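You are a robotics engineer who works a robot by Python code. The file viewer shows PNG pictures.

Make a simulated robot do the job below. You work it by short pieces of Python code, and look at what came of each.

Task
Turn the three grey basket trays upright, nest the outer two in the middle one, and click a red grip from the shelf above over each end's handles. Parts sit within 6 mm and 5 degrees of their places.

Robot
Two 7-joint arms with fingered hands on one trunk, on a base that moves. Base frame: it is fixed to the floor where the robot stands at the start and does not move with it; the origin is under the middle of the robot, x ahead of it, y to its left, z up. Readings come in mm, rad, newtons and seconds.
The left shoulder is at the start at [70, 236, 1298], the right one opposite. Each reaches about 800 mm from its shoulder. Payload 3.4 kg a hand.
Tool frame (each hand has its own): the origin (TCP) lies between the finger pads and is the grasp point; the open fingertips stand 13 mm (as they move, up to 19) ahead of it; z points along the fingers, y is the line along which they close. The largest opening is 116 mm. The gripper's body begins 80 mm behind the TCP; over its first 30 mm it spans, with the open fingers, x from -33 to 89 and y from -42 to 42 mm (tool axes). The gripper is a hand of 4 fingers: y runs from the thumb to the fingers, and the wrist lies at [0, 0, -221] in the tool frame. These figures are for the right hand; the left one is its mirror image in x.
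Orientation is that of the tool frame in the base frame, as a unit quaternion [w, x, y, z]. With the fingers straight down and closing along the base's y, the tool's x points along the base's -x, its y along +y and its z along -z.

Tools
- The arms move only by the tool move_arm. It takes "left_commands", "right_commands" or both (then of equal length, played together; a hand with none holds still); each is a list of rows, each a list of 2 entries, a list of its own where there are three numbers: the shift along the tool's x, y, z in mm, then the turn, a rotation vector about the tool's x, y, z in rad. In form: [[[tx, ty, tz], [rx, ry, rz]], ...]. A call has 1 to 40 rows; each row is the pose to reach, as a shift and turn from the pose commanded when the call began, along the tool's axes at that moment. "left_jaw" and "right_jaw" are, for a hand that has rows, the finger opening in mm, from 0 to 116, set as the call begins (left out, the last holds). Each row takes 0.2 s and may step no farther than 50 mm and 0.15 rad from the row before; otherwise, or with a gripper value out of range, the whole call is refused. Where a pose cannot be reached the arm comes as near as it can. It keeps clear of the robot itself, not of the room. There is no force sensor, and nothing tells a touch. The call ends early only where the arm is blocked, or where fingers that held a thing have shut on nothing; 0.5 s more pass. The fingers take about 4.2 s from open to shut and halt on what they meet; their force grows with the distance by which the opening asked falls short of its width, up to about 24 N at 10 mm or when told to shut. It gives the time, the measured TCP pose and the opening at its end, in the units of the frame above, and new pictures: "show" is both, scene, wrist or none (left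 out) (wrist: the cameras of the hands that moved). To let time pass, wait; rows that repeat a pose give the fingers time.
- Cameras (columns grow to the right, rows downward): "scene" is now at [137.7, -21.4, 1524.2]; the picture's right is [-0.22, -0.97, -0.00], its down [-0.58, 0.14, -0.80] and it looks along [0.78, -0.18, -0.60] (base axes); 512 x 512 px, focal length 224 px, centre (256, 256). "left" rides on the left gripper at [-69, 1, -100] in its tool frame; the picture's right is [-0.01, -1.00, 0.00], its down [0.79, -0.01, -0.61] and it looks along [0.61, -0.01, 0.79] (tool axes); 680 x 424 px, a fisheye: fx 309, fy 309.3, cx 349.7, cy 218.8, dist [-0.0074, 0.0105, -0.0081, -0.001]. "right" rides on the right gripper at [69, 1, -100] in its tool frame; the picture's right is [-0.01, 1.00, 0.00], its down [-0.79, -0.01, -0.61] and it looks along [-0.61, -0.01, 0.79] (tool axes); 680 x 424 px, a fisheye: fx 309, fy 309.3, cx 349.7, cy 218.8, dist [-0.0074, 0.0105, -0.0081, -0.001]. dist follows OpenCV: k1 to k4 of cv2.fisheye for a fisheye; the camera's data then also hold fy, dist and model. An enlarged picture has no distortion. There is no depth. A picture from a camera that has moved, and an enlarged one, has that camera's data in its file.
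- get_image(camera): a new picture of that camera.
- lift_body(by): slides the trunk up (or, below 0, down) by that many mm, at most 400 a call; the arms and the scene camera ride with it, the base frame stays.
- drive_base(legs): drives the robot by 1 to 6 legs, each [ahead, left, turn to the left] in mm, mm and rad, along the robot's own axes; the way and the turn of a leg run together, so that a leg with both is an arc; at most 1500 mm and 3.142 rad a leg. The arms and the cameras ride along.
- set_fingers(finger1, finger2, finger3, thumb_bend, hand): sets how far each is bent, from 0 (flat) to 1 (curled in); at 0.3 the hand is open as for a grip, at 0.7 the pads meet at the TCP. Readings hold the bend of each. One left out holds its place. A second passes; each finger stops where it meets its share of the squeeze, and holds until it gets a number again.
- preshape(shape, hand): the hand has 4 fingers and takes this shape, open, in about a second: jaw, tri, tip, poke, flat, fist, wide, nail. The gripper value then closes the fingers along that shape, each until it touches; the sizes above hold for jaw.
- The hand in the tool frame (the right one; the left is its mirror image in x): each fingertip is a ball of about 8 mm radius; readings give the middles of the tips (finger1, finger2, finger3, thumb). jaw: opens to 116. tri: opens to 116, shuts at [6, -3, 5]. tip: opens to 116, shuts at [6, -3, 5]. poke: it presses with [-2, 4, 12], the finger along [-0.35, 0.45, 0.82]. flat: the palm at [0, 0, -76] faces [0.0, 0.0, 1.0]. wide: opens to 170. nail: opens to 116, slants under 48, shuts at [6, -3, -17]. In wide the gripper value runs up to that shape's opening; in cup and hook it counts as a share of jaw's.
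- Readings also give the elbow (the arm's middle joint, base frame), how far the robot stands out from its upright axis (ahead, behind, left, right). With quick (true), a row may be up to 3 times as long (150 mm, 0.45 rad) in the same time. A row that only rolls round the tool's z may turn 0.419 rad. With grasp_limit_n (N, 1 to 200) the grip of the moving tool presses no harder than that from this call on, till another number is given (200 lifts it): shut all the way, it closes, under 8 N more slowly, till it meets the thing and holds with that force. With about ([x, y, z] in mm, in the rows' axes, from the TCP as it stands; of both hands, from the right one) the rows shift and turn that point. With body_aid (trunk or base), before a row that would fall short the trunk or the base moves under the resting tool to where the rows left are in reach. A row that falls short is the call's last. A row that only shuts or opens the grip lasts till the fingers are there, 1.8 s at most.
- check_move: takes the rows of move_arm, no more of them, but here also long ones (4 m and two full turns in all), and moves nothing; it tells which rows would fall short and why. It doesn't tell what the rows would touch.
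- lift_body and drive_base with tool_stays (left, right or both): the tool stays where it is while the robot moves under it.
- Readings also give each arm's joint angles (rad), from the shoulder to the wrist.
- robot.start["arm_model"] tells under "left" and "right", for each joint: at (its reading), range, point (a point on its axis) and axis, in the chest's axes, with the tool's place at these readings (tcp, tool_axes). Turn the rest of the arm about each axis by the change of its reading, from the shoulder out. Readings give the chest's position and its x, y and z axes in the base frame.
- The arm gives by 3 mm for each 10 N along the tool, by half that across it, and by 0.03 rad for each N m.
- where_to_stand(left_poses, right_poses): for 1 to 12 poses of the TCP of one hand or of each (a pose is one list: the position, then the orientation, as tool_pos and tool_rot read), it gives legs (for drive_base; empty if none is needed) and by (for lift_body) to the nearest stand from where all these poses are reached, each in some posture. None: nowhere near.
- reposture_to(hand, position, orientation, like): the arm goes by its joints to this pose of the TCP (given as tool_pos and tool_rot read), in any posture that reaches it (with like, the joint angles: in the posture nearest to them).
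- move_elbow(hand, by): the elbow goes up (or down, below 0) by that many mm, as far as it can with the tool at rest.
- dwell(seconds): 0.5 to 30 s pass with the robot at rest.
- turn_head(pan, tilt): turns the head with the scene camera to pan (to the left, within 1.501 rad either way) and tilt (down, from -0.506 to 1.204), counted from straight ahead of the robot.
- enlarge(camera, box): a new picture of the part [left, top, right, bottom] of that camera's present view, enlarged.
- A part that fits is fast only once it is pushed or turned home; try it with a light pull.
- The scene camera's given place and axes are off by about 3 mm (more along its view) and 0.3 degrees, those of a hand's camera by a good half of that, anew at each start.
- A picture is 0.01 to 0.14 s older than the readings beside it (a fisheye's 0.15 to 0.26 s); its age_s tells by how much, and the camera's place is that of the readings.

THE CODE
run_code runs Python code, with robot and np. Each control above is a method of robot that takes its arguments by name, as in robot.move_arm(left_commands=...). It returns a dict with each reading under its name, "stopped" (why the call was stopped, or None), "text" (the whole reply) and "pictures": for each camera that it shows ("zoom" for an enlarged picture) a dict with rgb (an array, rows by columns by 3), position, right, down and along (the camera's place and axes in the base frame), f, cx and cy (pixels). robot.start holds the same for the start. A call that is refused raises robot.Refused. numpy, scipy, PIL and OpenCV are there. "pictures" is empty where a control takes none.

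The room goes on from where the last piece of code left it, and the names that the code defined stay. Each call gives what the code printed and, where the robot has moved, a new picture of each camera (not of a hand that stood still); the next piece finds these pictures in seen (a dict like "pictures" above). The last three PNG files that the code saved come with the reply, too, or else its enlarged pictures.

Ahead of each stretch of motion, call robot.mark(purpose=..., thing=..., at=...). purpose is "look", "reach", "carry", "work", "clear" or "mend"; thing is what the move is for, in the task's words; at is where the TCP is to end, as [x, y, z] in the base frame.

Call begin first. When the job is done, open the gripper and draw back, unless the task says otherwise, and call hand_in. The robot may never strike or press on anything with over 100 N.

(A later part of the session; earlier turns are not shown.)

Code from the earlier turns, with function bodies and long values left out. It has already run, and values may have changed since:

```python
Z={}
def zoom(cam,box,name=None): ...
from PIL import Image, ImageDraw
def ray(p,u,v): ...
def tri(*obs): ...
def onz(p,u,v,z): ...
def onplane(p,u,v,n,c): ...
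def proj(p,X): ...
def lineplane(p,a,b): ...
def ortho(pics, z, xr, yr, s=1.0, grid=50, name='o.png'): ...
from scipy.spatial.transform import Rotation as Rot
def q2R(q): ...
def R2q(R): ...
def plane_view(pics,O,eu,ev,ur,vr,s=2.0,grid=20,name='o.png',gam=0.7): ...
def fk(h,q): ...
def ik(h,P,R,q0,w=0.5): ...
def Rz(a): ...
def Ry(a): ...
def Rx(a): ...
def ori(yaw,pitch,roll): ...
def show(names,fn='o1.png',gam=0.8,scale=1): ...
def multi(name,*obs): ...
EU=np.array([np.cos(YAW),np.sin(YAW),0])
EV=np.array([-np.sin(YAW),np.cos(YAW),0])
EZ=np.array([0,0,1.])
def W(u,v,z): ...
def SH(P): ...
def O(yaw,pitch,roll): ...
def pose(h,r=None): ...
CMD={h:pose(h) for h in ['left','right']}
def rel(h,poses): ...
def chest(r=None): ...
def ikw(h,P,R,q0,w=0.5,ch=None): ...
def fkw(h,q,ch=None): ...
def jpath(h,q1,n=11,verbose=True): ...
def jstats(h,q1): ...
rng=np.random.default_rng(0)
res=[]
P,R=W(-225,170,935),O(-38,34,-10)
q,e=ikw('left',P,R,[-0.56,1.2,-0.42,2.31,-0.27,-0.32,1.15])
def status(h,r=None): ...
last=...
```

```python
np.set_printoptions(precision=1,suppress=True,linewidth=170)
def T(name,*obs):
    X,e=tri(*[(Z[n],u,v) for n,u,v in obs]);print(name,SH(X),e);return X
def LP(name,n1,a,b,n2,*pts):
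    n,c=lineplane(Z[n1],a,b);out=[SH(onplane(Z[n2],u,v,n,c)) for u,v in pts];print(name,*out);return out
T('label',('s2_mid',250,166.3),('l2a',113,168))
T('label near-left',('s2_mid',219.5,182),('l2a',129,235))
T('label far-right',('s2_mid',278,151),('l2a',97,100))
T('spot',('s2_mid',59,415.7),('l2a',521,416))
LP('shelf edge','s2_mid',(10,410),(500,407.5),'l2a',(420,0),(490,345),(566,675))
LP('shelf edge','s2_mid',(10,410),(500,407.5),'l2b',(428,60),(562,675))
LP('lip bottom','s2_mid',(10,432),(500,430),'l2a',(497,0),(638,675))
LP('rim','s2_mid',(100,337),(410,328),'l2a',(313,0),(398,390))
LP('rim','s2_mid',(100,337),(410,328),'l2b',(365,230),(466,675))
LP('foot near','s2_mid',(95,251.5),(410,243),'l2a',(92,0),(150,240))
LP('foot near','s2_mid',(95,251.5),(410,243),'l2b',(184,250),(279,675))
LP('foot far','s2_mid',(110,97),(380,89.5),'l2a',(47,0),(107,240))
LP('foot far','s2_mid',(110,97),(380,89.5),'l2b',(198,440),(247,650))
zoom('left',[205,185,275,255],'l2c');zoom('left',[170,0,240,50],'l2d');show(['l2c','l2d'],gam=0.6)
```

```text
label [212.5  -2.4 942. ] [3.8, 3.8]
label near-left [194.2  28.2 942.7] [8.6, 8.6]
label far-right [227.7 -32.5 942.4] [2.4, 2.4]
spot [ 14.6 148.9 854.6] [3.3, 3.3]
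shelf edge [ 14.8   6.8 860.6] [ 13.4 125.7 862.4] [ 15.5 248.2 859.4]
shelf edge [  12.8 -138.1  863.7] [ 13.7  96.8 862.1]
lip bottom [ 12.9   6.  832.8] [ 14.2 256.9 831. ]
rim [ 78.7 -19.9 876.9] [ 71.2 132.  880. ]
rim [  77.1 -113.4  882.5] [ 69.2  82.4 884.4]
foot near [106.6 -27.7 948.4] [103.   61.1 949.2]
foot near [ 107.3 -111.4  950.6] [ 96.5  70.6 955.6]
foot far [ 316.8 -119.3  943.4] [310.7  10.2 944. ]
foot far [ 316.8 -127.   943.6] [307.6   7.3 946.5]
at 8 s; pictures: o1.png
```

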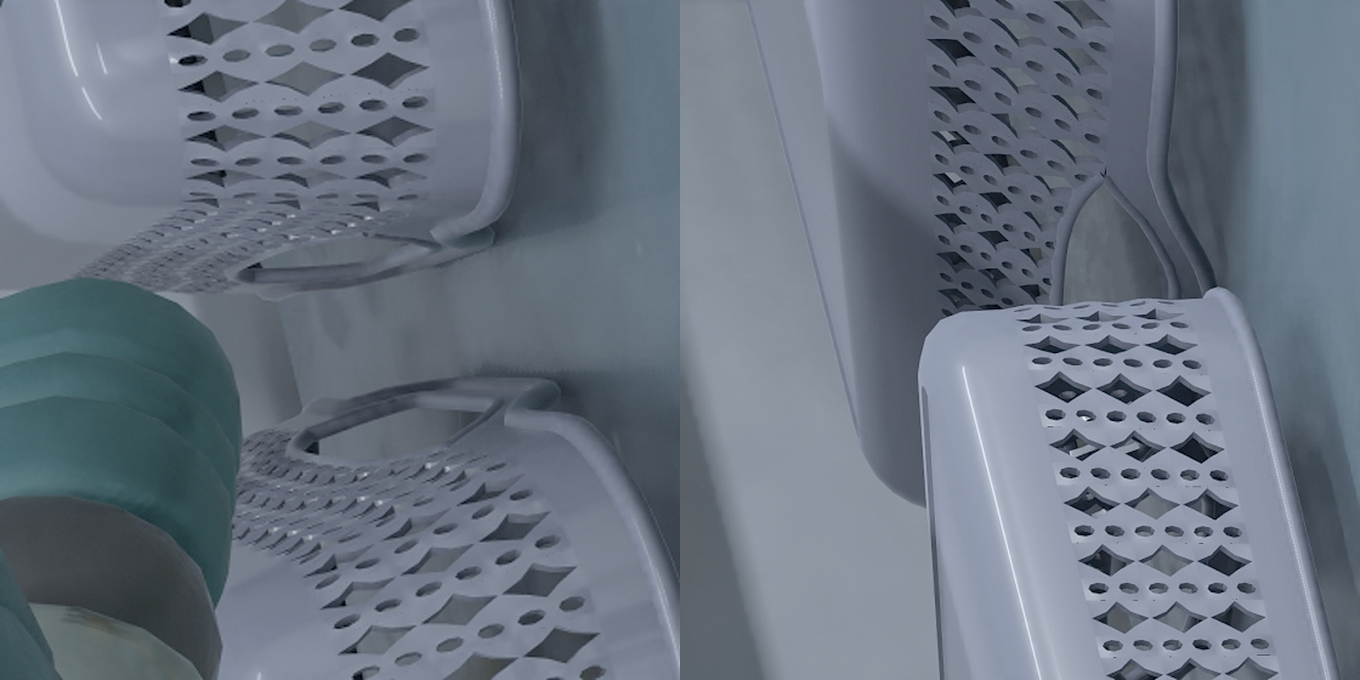

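```python
def path(h,wps,v=40,w=0.13,blend=0.35,ease=True,start=None):
    pts=[start or CMD[h]]+list(wps)
    def lerp(a,b,t): return (a[0]+(b[0]-a[0])*t, a[1]@Rot.from_rotvec(t*Rot.from_matrix(a[1].T@b[1]).as_rotvec()).as_matrix())
    def cost(a,b): return max(np.linalg.norm(b[0]-a[0])/v,Rot.from_matrix(a[1].T@b[1]).magnitude()/w)
    dense=[pts[0]];cur=pts[0]
    for i in range(1,len(pts)):
        if i<len(pts)-1 and blend>0:
            c0,c1=cost(pts[i-1],pts[i]),cost(pts[i],pts[i+1]);b=blend*min(c0,c1)
            A=lerp(pts[i],pts[i-1],b/max(c0,1e-9));B=lerp(pts[i],pts[i+1],b/max(c1,1e-9))
            dense+=[lerp(cur,A,t) for t in np.linspace(0,1,11)[1:]]
            dense+=[lerp(lerp(A,pts[i],t),lerp(pts[i],B,t),t) for t in np.linspace(0,1,11)[1:]];cur=B
        else:
            dense+=[lerp(cur,pts[i],t) for t in np.linspace(0,1,11)[1:]];cur=pts[i]
    s=np.r_[0,np.cumsum([cost(a,b) for a,b in zip(dense[:-1],dense[1:])])]
    def sample(n):
        st=np.ones(n)
        if ease and n>=3: st[0]=0.5;st[-1]=0.4
        if ease and n>=6: st[1]=0.85;st[-2]=0.75
        out=[]
        for x in np.cumsum(st)/st.sum()*s[-1]:
            k=min(max(np.searchsorted(s,x)-1,0),len(dense)-2);out.append(lerp(dense[k],dense[k+1],(x-s[k])/max(s[k+1]-s[k],1e-9)))
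        out[-1]=pts[-1]
        return out,st.sum()
    n=max(1,int(np.ceil(s[-1])))
    while sample(n)[1]<s[-1]: n+=1
    return sample(n)[0]
def run(h,poses,jaw=None,quiet=False,**kw):
    global last
    for i in range(0,len(poses),40):
        ps=poses[i:i+40];a={h+'_commands':rel(h,ps)}
        if jaw is not None and i==0: a[h+'_jaw']=jaw
        last=robot.move_arm(**a,**kw)
        if last['stopped']:
            print('STOPPED',last['stopped']);CMD[h]=ps[-1];status(h);CMD[h]=pose(h);return False
        CMD[h]=ps[-1]
    if not quiet: status(h)
    return True
def go(h,wps,jaw=None,v=40,w=0.13,blend=0.35,check=True,**kw):
    ps=path(h,wps,v,w,blend)
    if check:
        k=int(np.ceil(len(ps)/39));t=robot.check_move(**{h+'_commands':rel(h,ps[::-1][::k][::-1])})['text']
        if 'would fall short' in t: print('NOT RUN',t);return False
    return run(h,ps,jaw,**kw)
ZS=863
go('left',[(W(-110,10,945),O(-5,14,0)),(W(0,-11,930),O(2.3,10,0))],jaw=90)
```

```text
left t 11.3 stopped None SH [  1.2 -12.2 929.8] err [ 1.2 -1.2 -0.2] roterr [0.2 0.2 0.1] w 89.7
  q [0.171, -0.122, -0.738, 1.239, -1.419, -0.782, 1.567] elbow [-437.  182. 1037.] chest [-54.4, -239.1, 1297.7] bend [0.39, 0.39, 0.39, 0.39]
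  tips [[-18.7, 53.3, 5.2], [18.5, 52.9, 4.8], [19.4, -53.9, 5.1], [-18.1, -53.5, 5.3]]
at 11 s; pictures: scene, left
```

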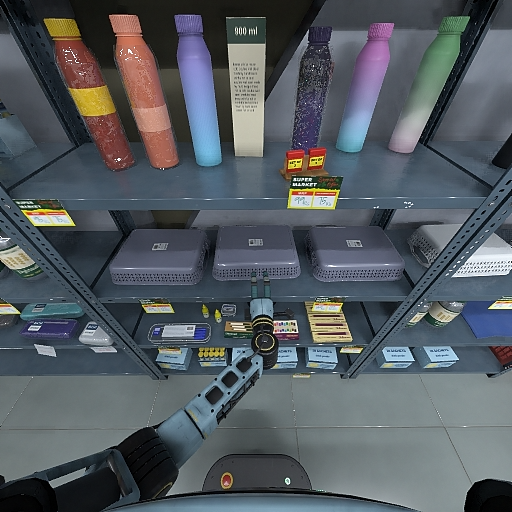

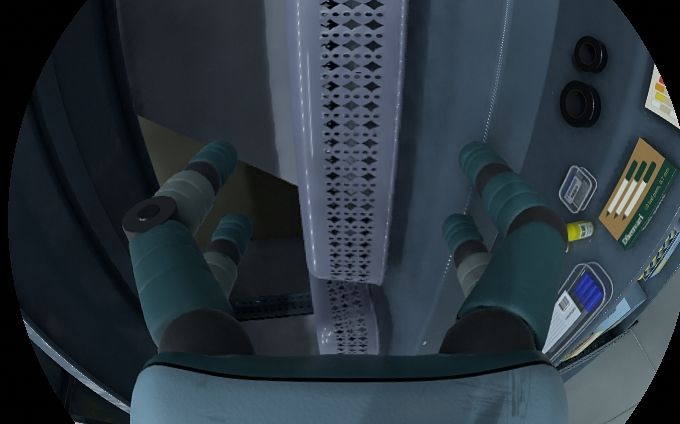

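```python
zoom('left',[270,20,530,280],'l3a');zoom('left',[290,220,470,400],'l3b');zoom('scene',[215,240,305,330],'s3')
show(['l3a','l3b'],gam=0.6);show(['s3'],'o2.png',scale=2);print(SH(Z['l3a']['position']))
def tipsW(h,r=None):
    r=r or last;P,R=pose(h,r);return P+np.array(r[h+'_fingertips'])@R.T
print(SH(tipsW('left')));print(proj(Z['s3'],tipsW('left'))*2);print(proj(Z['l3a'],tipsW('left')))
```

```text
[-95.4 -86.1 948.1]
[[ 16.5 -30.4 981.3]
 [ 14.5   6.7 981.1]
 [ -4.2   7.3 875.9]
 [ -2.4 -30.2 876.1]]
[[557.9 384.7]
 [422.1 391.4]
 [424.6 670.6]
 [550.6 664.4]]
[[-92.6 410. ]
 [-46.7 563.9]
 [427.  569.7]
 [472.8 417.8]]
at 11 s; pictures: o1.png, o2.png
```

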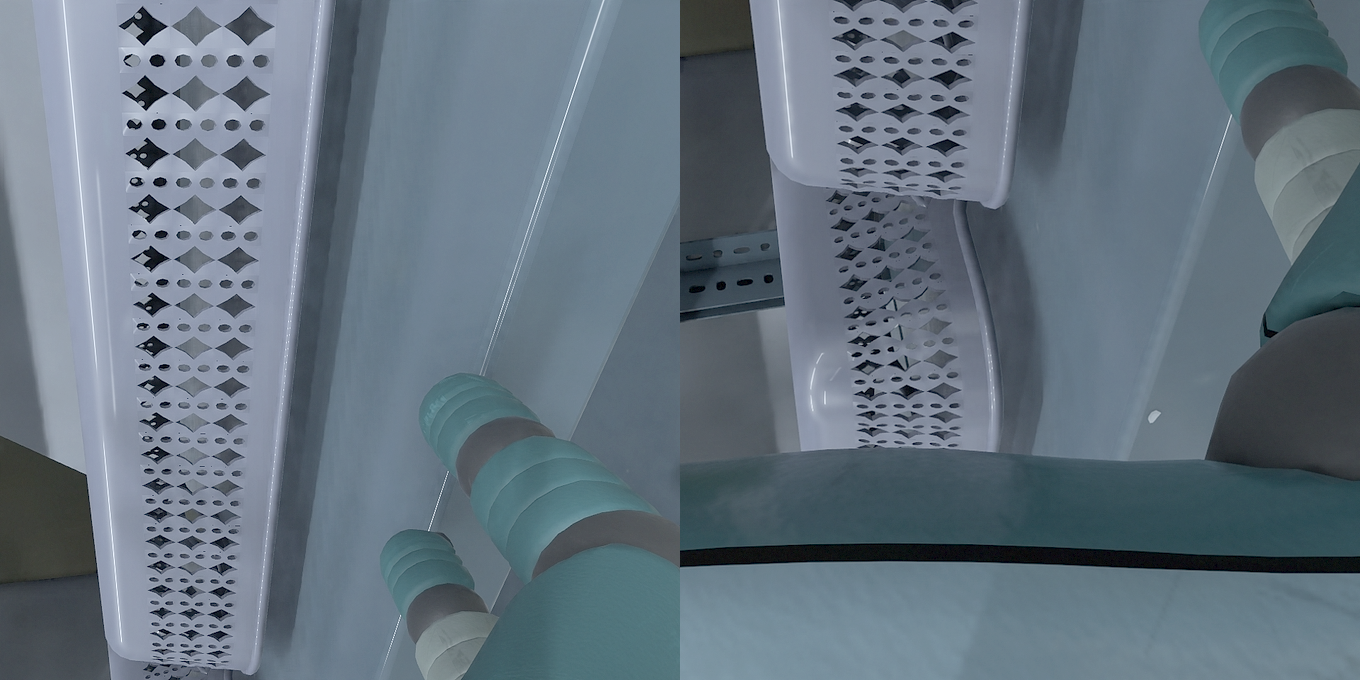

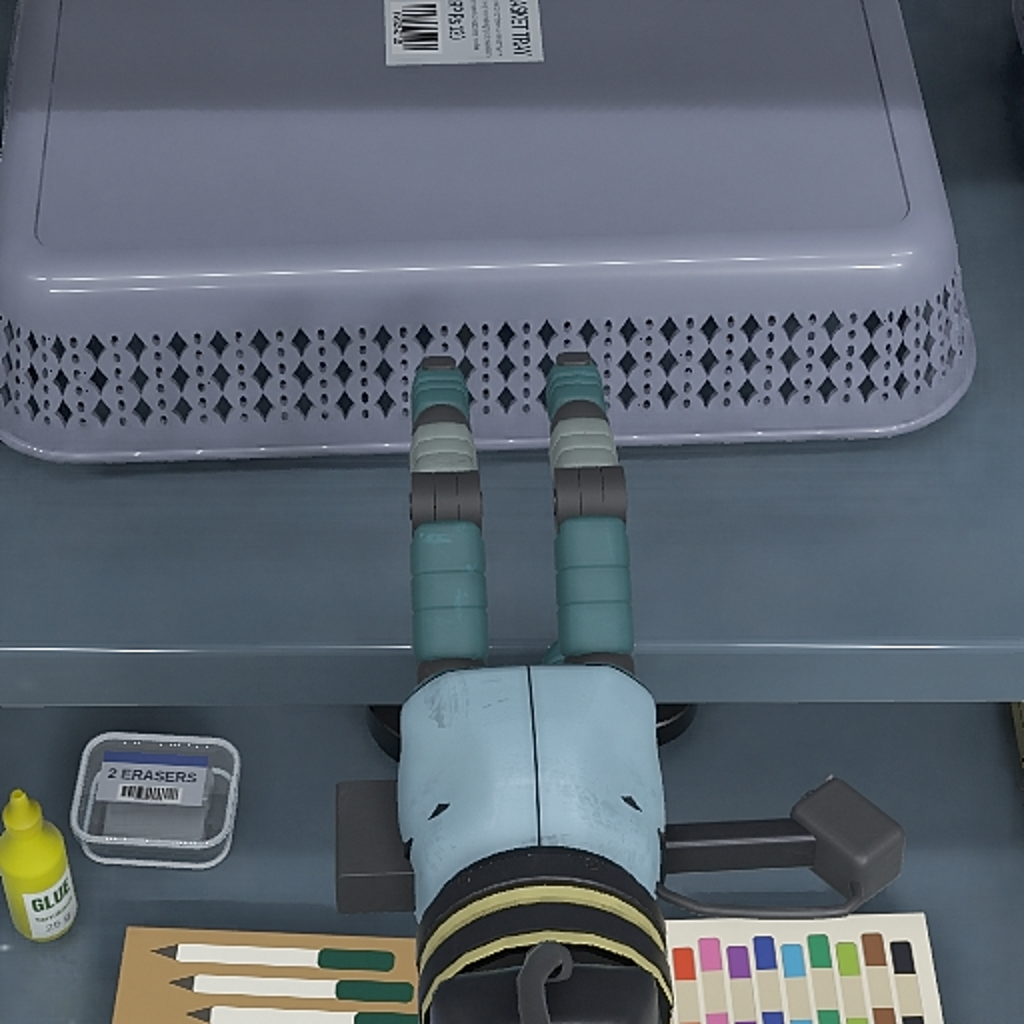

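```python
LP('shelf edge','s3',(10,325),(500,323),'l3a',(604,0),(490,350),(398,620))
LP('lip bottom','s3',(10,354),(500,350.5),'l3a',(678,208),(575,420))
LP('rim','s3',(50,231.5),(430,219),'l3a',(335,0),(297,350),(266,620))
LP('top','s3',(40,123),(430,111),'l3a',(37,0),(76,350),(103,600))
T('spot',('l3b',474,416),('l2a',521,416));T('spot',('l3b',474,416),('s2_mid',59,415.7))
plane_view([Z['l3a']],W(80,0,0),-(EV-0.04*EU),EZ,(-110,90),(840,960),s=5,grid=10,name='o1.png')
# side view of the right tray's handle and the middle one's
plane_view([Z['l2d']],W(0,-371+165,0),-EU,EZ,(-260,-40),(840,960),s=5,grid=10,name='o2.png',gam=0.5)
plane_view([Z['h1']],W(0,-377+165,0),-EU,EZ,(-340,-40),(820,980),s=4,grid=10,name='o3.png',gam=0.5)
```

```text
shelf edge [  7.4 -90.1 870.5] [  8.4 -38.6 869.1] [  8.1  38.1 869.7]
lip bottom [  3.8 -64.  846.1] [  1.5 -25.4 849.4]
rim [ 74.9 -91.6 885.3] [ 72.7 -13.2 884.5] [ 68.8 100.  884.4]
top [107.8 -91.3 949.7] [104.8  -3.9 949.5] [100.6 109.3 949.6]
spot [ 11.  152.4 858.9] [1.3, 1.3]
spot [  7.4 143.6 863.3] [0.1, 0.1]
at 11 s; pictures: o1.png, o2.png, o3.png
```

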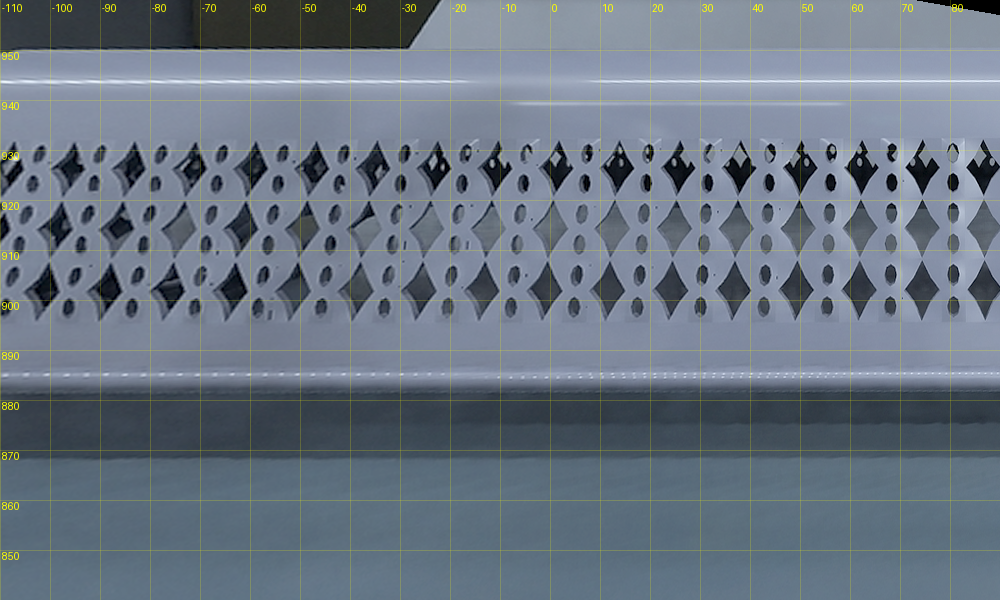

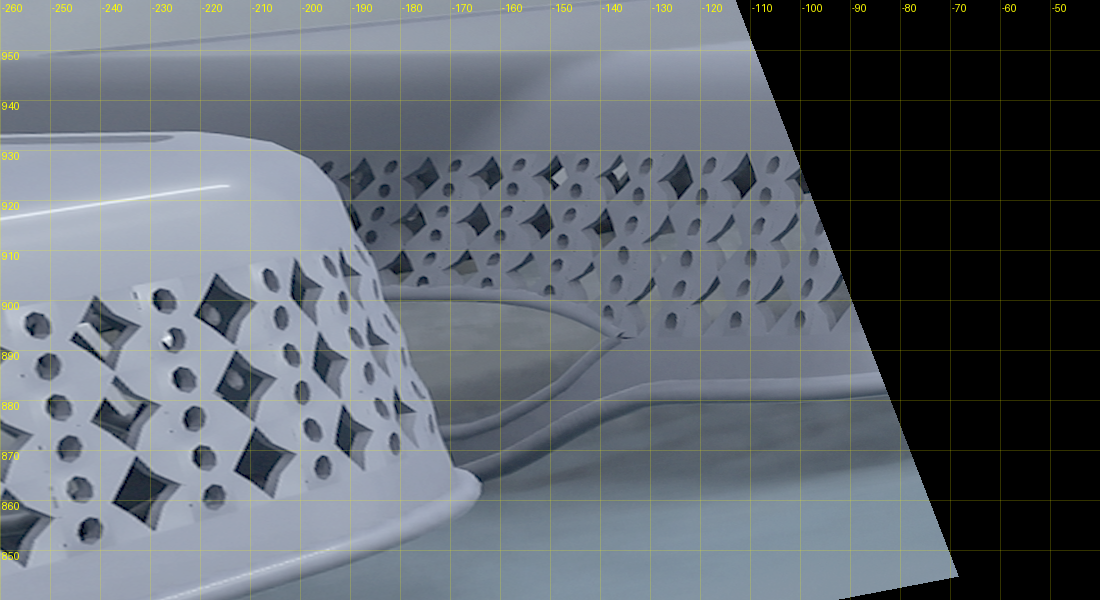

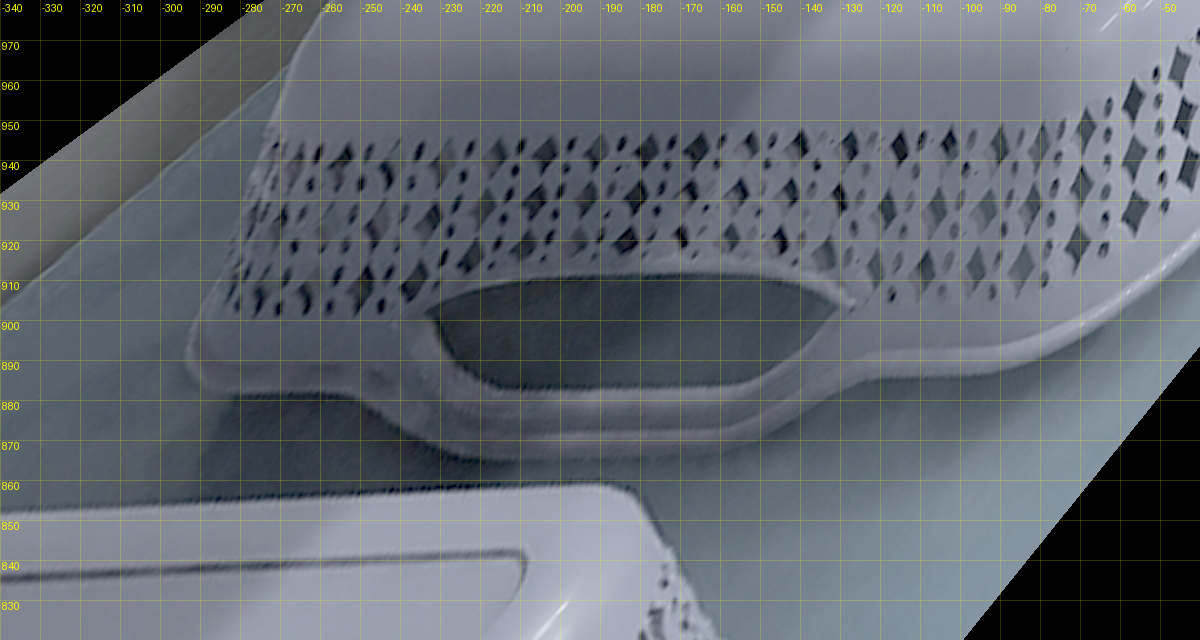

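```python
ZS=868
go('left',[(W(12,-10.5,933),O(2.1,8,0)),(W(56,-9,931),O(2.1,3,0))],v=18)
zoom('left',[400,100,560,260],'l4a');show(['l4a'],gam=0.6);print(SH(tipsW('left')))
```

```text
left t 12.7 stopped None SH [ 57.7  -8.5 932.4] err [1.7 0.5 1.4] roterr [ 0.  -0.1  0. ] w 89.7
  q [0.442, -0.148, -0.848, 0.845, -1.553, -0.827, 1.955] elbow [-372.  170. 1065.] chest [-53.9, -239.2, 1298.2] bend [0.39, 0.39, 0.39, 0.39]
  tips [[-18.7, 53.3, 5.2], [18.5, 52.9, 4.8], [19.4, -53.9, 5.1], [-18.1, -53.5, 5.3]]
[[ 66.3 -27.  985.4]
 [ 64.5  10.2 985. ]
 [ 59.4  11.  878.3]
 [ 61.  -26.5 878.7]]
at 13 s; pictures: scene, left, o1.png
```

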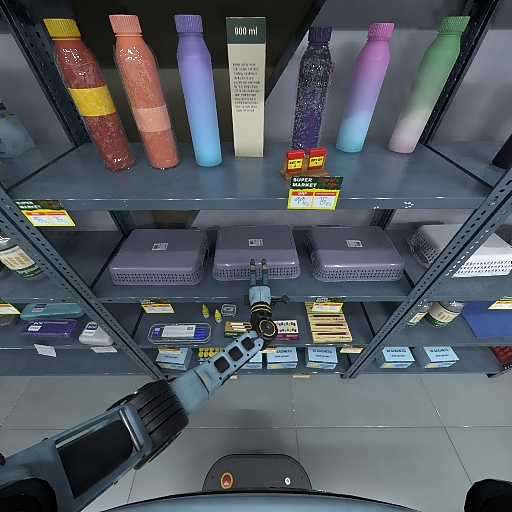

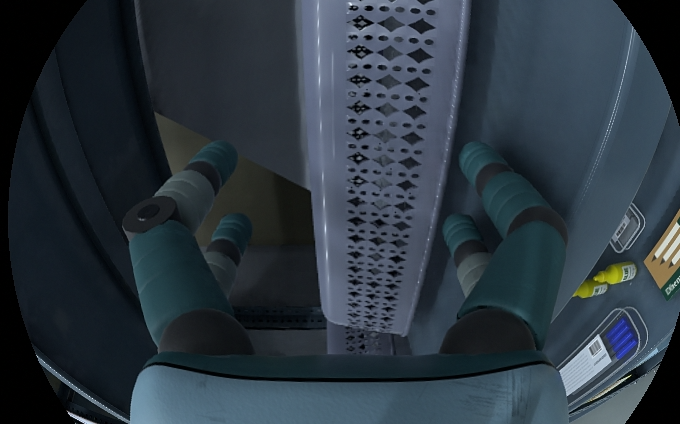

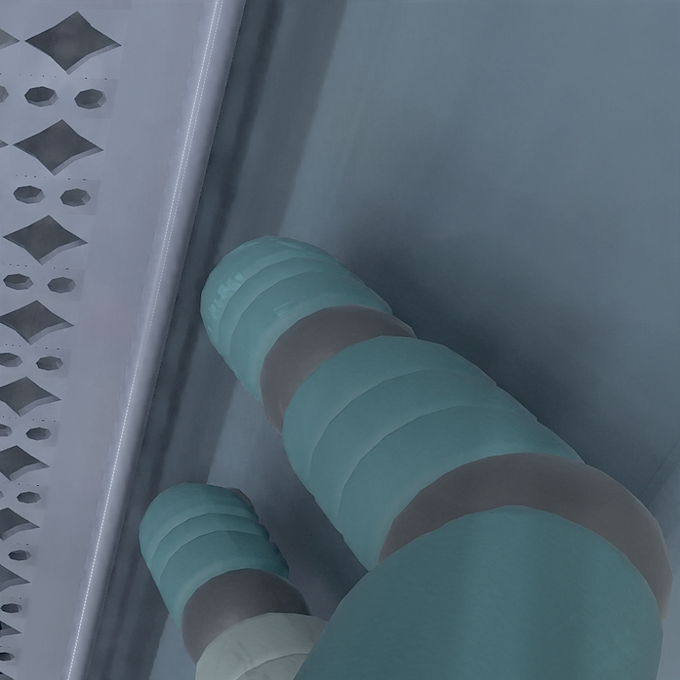

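```python
zoom('left',[590,20,670,160],'l4b');show(['l4b'],gam=0.6)
LP('rim','s3',(50,231.5),(430,219),'l4a',(247,0),(163,340),(84,675))
LP('rim','l3a',(335,0),(266,620),'l4a',(247,0),(163,340),(84,675))
Z['l4']=seen['left']
LP('edge','l3a',(604,0),(398,620),'l4',(632,40),(625,100),(612,160))
LP('edge','s3',(10,325),(500,323),'l4',(632,40),(625,100),(612,160))
print(proj(Z['l4a'],tipsW('left')))
```

```text
rim [ 70.3 -58.2 889.4] [ 68.6 -18.4 889.8] [ 66.6  46.  889.5]
rim [111.  -49.3 871.3] [116.8  10.2 868.2] [113.1 102.2 868. ]
edge [ 24.5 -90.6 857.6] [ 18.2 -73.1 862.3] [ 12.  -57.4 866.9]
edge [-44.7 -81.6 945. ] [-47.4 -83.6 948.9] [-60.9 -92.7 968.2]
[[-609.8  298.6]
 [-536.2  542.1]
 [ 215.9  551.4]
 [ 289.8  311.4]]
at 13 s; pictures: o1.png
```

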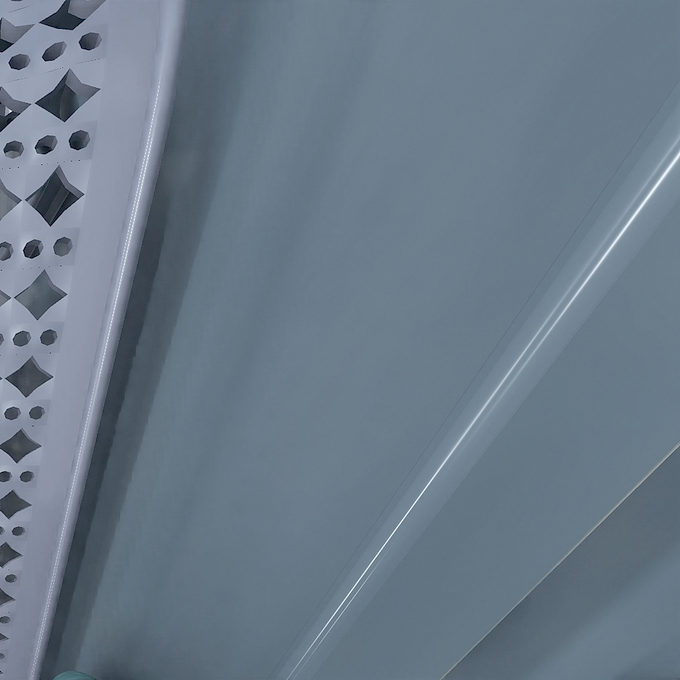

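```python
zoom('left',[280,10,500,230],'l4c');print(SH(Z['l4c']['position']))
a=plane_view([Z['l3a']],W(80,0,0),-(EV-0.04*EU),EZ,(-110,90),(860,960),s=6,grid=10,name=None)
b=plane_view([Z['l4c']],W(80,0,0),-(EV-0.04*EU),EZ,(-110,90),(860,960),s=6,grid=10,name=None)
Image.fromarray(np.concatenate([np.array(a),np.array(b)],0)).save('o1.png')
```

```text
[-39.4 -82.3 938.3]
at 13 s; pictures: o1.png
```

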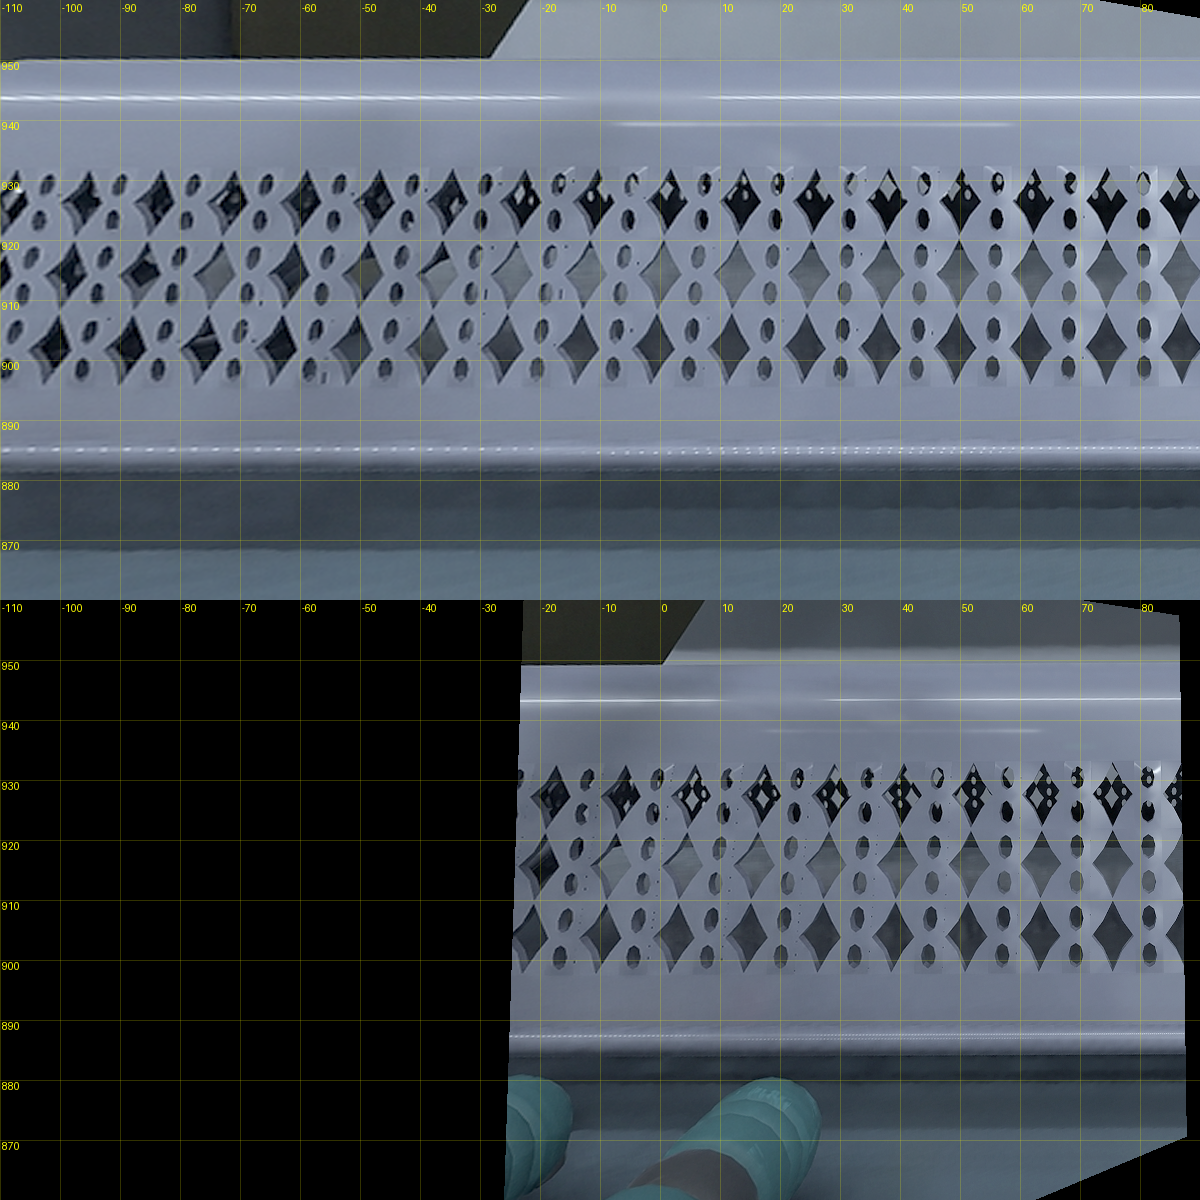

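```python
go('left',[(W(62,-9,924.5),O(2.1,3,0))],v=5)
zoom('left',[400,100,560,260],'l5a');zoom('left',[150,100,310,260],'l5b');show(['l5b','l5a'],gam=0.6);print(SH(tipsW('left')))
print(proj(Z['l5b'],tipsW('left')))
```

```text
left t 13.8 stopped None SH [ 62.5  -9.4 927.2] err [ 0.5 -0.4  2.7] roterr [ 0.2  0.7 -0. ] w 89.6
  q [0.475, -0.169, -0.85, 0.775, -1.553, -0.817, 1.984] elbow [-367.  168. 1069.] chest [-55.2, -240.1, 1298.5] bend [0.39, 0.39, 0.39, 0.39]
  tips [[-18.7, 53.3, 5.2], [18.5, 52.9, 4.8], [19.3, -51.8, 4.5], [-18.5, -52.9, 5.1]]
[[ 71.8 -28.  980. ]
 [ 70.    9.2 979.7]
 [ 63.   10.  875.3]
 [ 64.9 -27.7 874. ]]
[[ 348.2  284.5]
 [ 423.6  539.8]
 [1193.3  552.4]
 [1282.2  296.6]]
at 14 s; pictures: scene, left, o1.png
```

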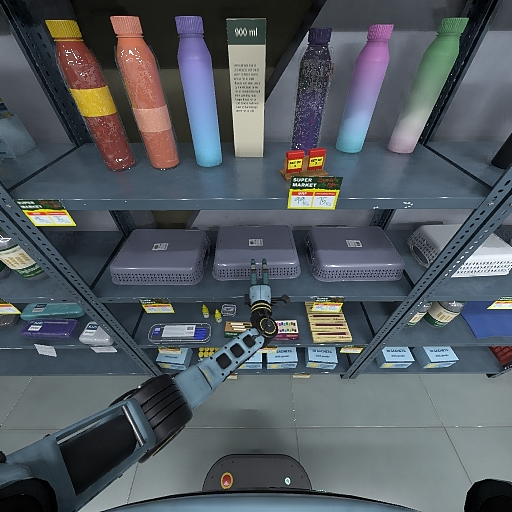

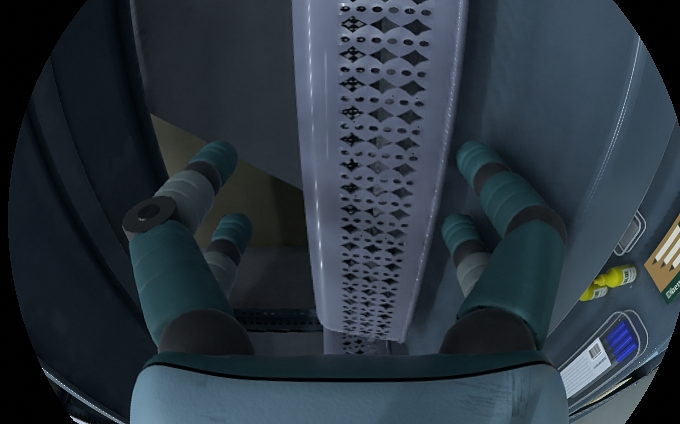

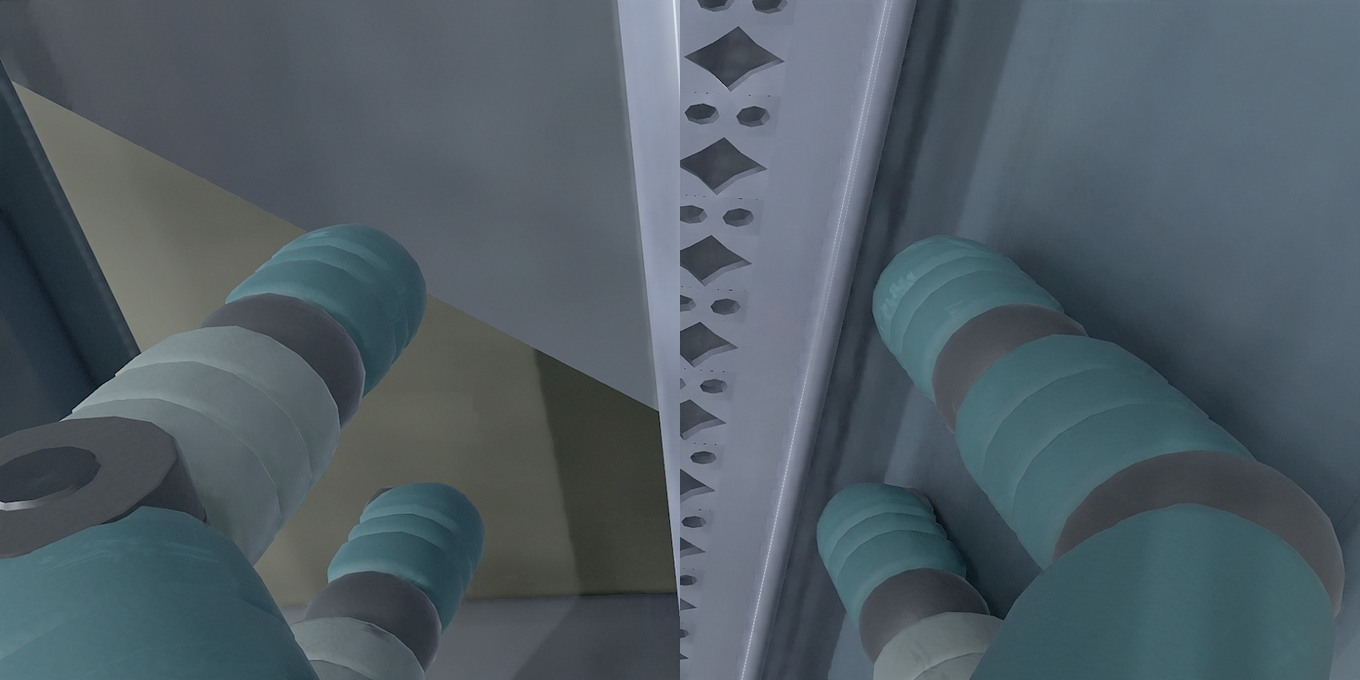

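```python
ZS=866
go('left',[(W(66,-9,927.5),O(2.1,3,0)),(W(90,-8,927.5),O(2.1,3,0))],v=6)
zoom('left',[400,100,560,260],'l6a');zoom('scene',[200,205,315,320],'s6');show(['s6','l6a'],gam=0.6);print(SH(tipsW('left')))
```

```text
left t 15.6 stopped None SH [ 90.8 -10.4 928.3] err [ 0.8 -2.4  0.8] roterr [ 0.1  0.8 -0. ] w 89.6
  q [0.646, -0.241, -0.956, 0.499, -1.494, -0.824, 2.143] elbow [-333.  147. 1098.] chest [-55.2, -240.3, 1298.3] bend [0.39, 0.39, 0.39, 0.4]
  tips [[-18.7, 53.3, 5.2], [18.5, 52.9, 4.8], [19.1, -52.8, 4.8], [-18.7, -52.3, 3.6]]
[[100.2 -28.8 981.1]
 [ 98.4   8.3 980.8]
 [ 91.4   8.8 875.3]
 [ 91.6 -29.  875.9]]
at 16 s; pictures: scene, left, o1.png
```

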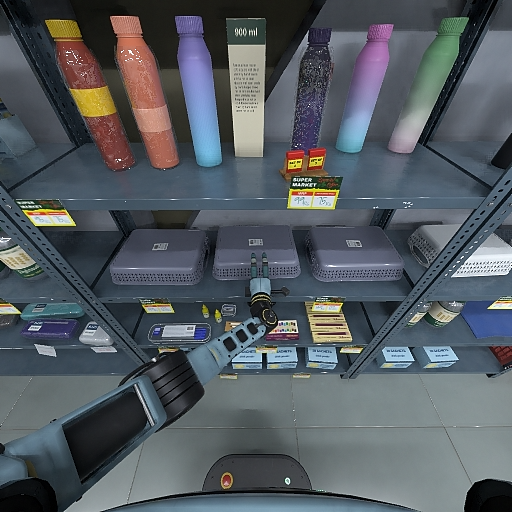

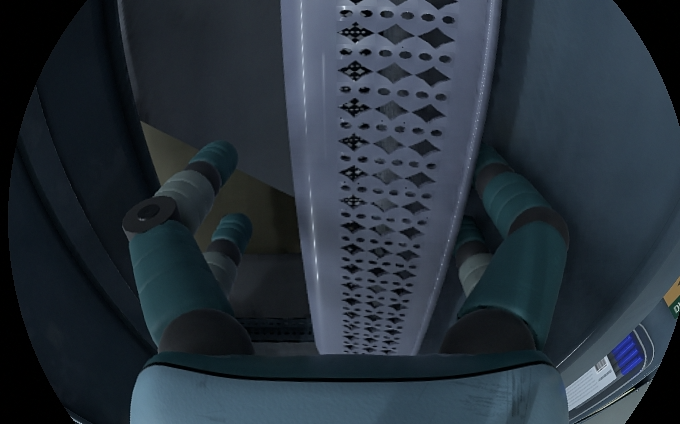

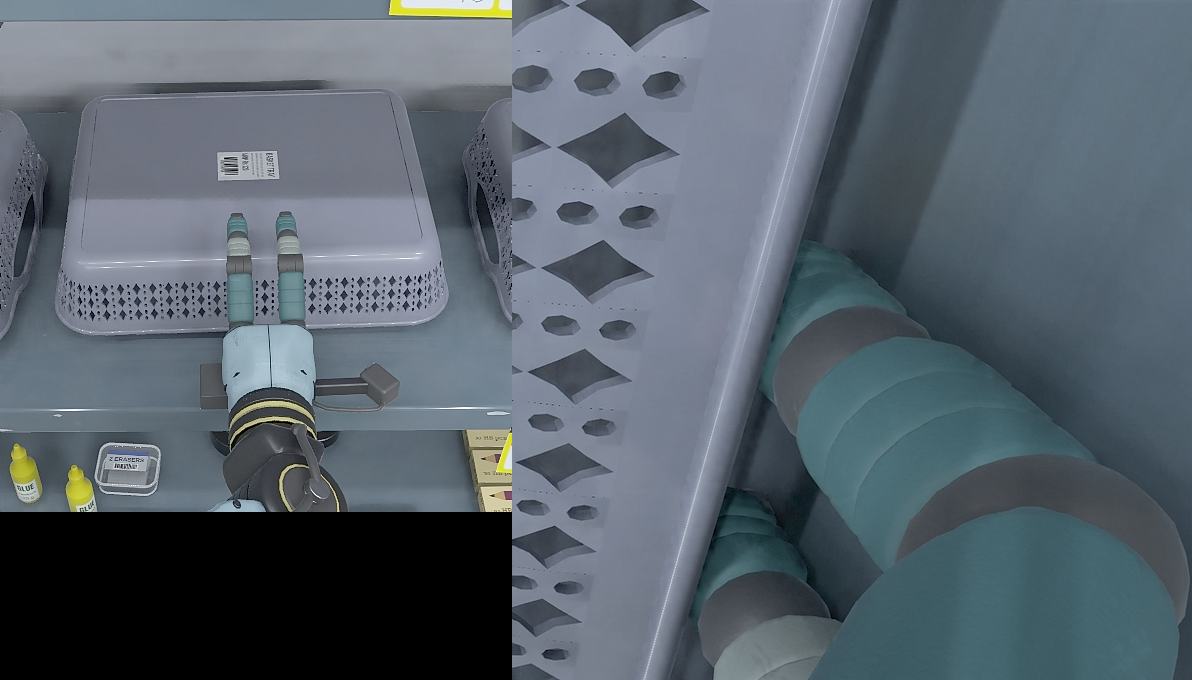

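```python
for uv in [(359,0),(265,340),(160,675)]: print(SH(onz(Z['l6a'],*uv,885)))
LP('rim','s6',(100,335),(410,325),'l6a',(359,0),(265,340),(160,675))
zoom('left',[280,10,520,250],'l6c');print(SH(Z['l6c']['position']))
plane_view([Z['l6c']],W(90,0,0),-(EV-0.04*EU),EZ,(-110,90),(860,960),s=6,grid=10,name='o1.png')
```

```text
[ 80.9 -62.9 885. ]
[ 78.1 -31.2 885. ]
[ 76.7  20.3 885. ]
rim [ 72.1 -64.8 890.1] [ 72.4 -34.7 888.4] [ 70.4  12.6 888.8]
[ -7.1 -82.1 935.7]
at 16 s; pictures: o1.png
```

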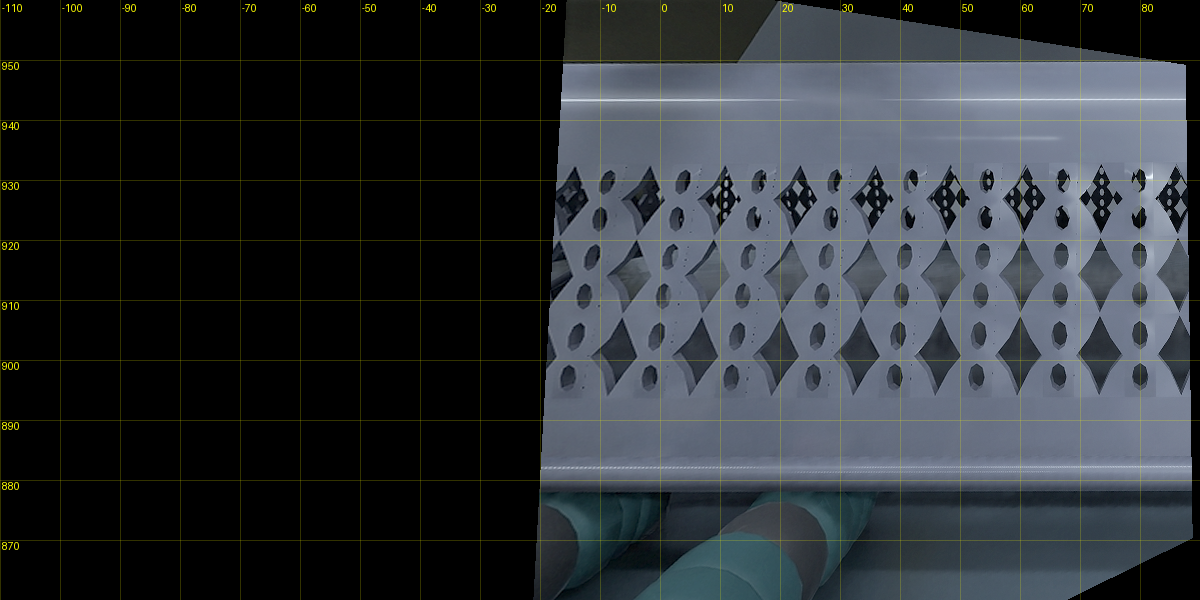

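```python
if go('left',[(W(114,-7,930),O(2.1,13,0))],v=8,w=0.06):
    run('left',[CMD['left']]*2,jaw=50)
    zoom('scene',[200,205,315,320],'s7');show(['s7'],gam=0.7);print(SH(tipsW('left')))
```

```text
left t 17.8 stopped None SH [114.7  -7.4 930.1] err [ 0.7 -0.4  0.1] roterr [-0.2  0.3  0.1] w 88.7
  q [0.677, -0.211, -0.871, 0.606, -1.197, -0.707, 1.817] elbow [-325.  155. 1106.] chest [-53.2, -239.1, 1298.0] bend [0.39, 0.39, 0.39, 0.4]
  tips [[-18.7, 53.3, 5.2], [18.5, 52.9, 4.8], [19.1, -52.8, 4.8], [-18.7, -52.3, 3.6]]
left t 19.7 stopped None SH [112.5  -6.8 933.4] err [-1.5  0.2  3.4] roterr [-0.3 -0.9  0.1] w 53.2
  q [0.677, -0.209, -0.885, 0.602, -1.225, -0.716, 1.854] elbow [-326.  154. 1103.] chest [-55.0, -239.4, 1297.4] bend [0.5, 0.5, 0.53, 0.52]
  tips [[-19.0, 37.1, 3.6], [19.2, 38.5, 4.2], [19.2, -32.6, 5.2], [-18.8, -32.4, 3.5]]
[[124.5 -25.2 969. ]
 [123.9  13.  970.1]
 [110.1  12.1 900.3]
 [109.9 -25.9 901.1]]
at 20 s; pictures: scene, left, o1.png
```

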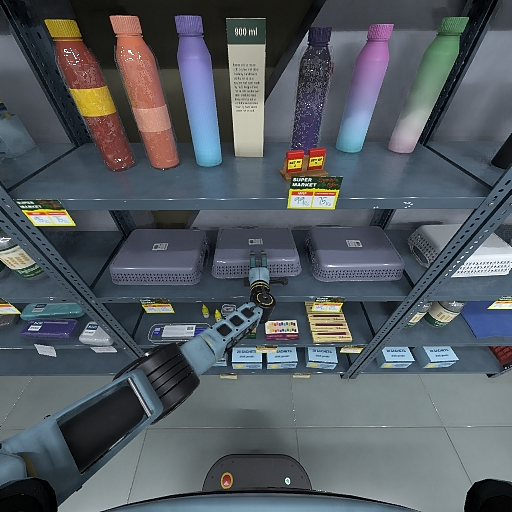

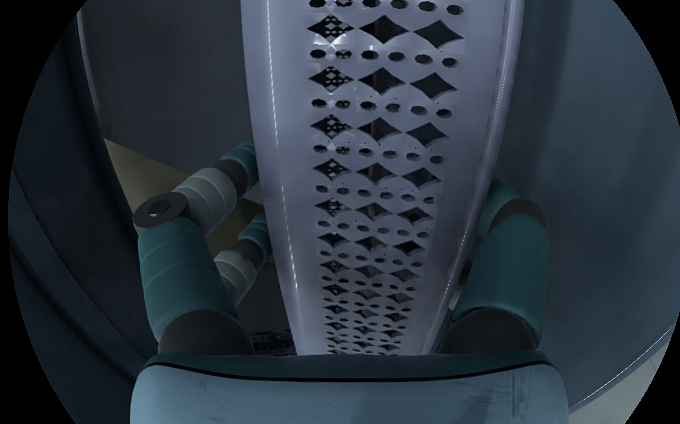

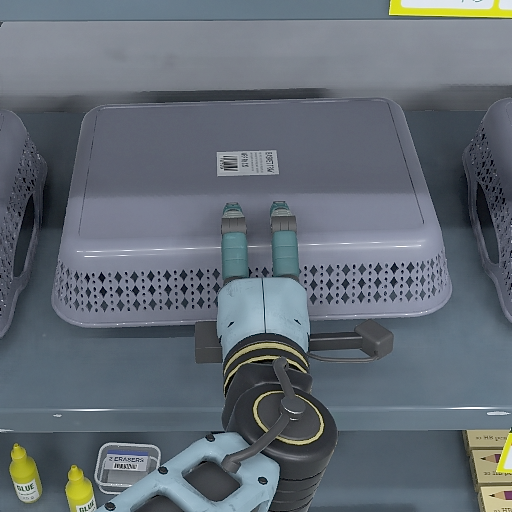

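```python
for uv in [(163,503),(848,483),(778,181),(196,197)]: print(SH(onz(Z['s2_mid'],uv[0]/2,uv[1]/2,950)))
for uv in [(112,610),(900,590),(200,674),(820,656)]: print(SH(onz(Z['s2_mid'],uv[0]/2,uv[1]/2,884)))
robot.mark(purpose='carry',thing='middle basket tray',at=[float(x) for x in W(-15,-5,903)])
go('left',[(W(108,-7,945),O(2.1,11,0)),(W(90,-7,965),O(2.1,6,0))],jaw=0,v=8,w=0.04)
zoom('scene',[190,195,325,330],'s8');show(['s8'],gam=0.7,scale=2);print(SH(tipsW('left')))
```

```text
[100.5 126.6 950. ]
[ 110.1 -142.5  950. ]
[ 306.8 -135.4  950. ]
[296.1 133.7 950. ]
[102.6 155.7 884. ]
[ 112.  -172.6  884. ]
[ 68.5 115.8 884. ]
[  76.5 -134.9  884. ]
left t 21.7 stopped None SH [ 90.   -7.1 964.3] err [ 0.  -0.1 -0.7] roterr [-0.1  0.2  0.1] w 37.5
  q [0.552, -0.106, -0.901, 0.911, -1.251, -0.808, 1.761] elbow [-349.  182. 1078.] chest [-53.1, -239.2, 1297.8] bend [0.56, 0.56, 0.64, 0.58]
  tips [[-18.7, 27.1, 4.7], [19.7, 27.1, 5.4], [19.1, -18.3, 0.1], [-19.0, -18.5, -0.1]]
[[ 98.4 -25.5 990.8]
 [ 97.6  12.9 990.6]
 [ 87.4  11.8 946.1]
 [ 88.6 -26.2 946. ]]
at 22 s; pictures: scene, left, o1.png
```

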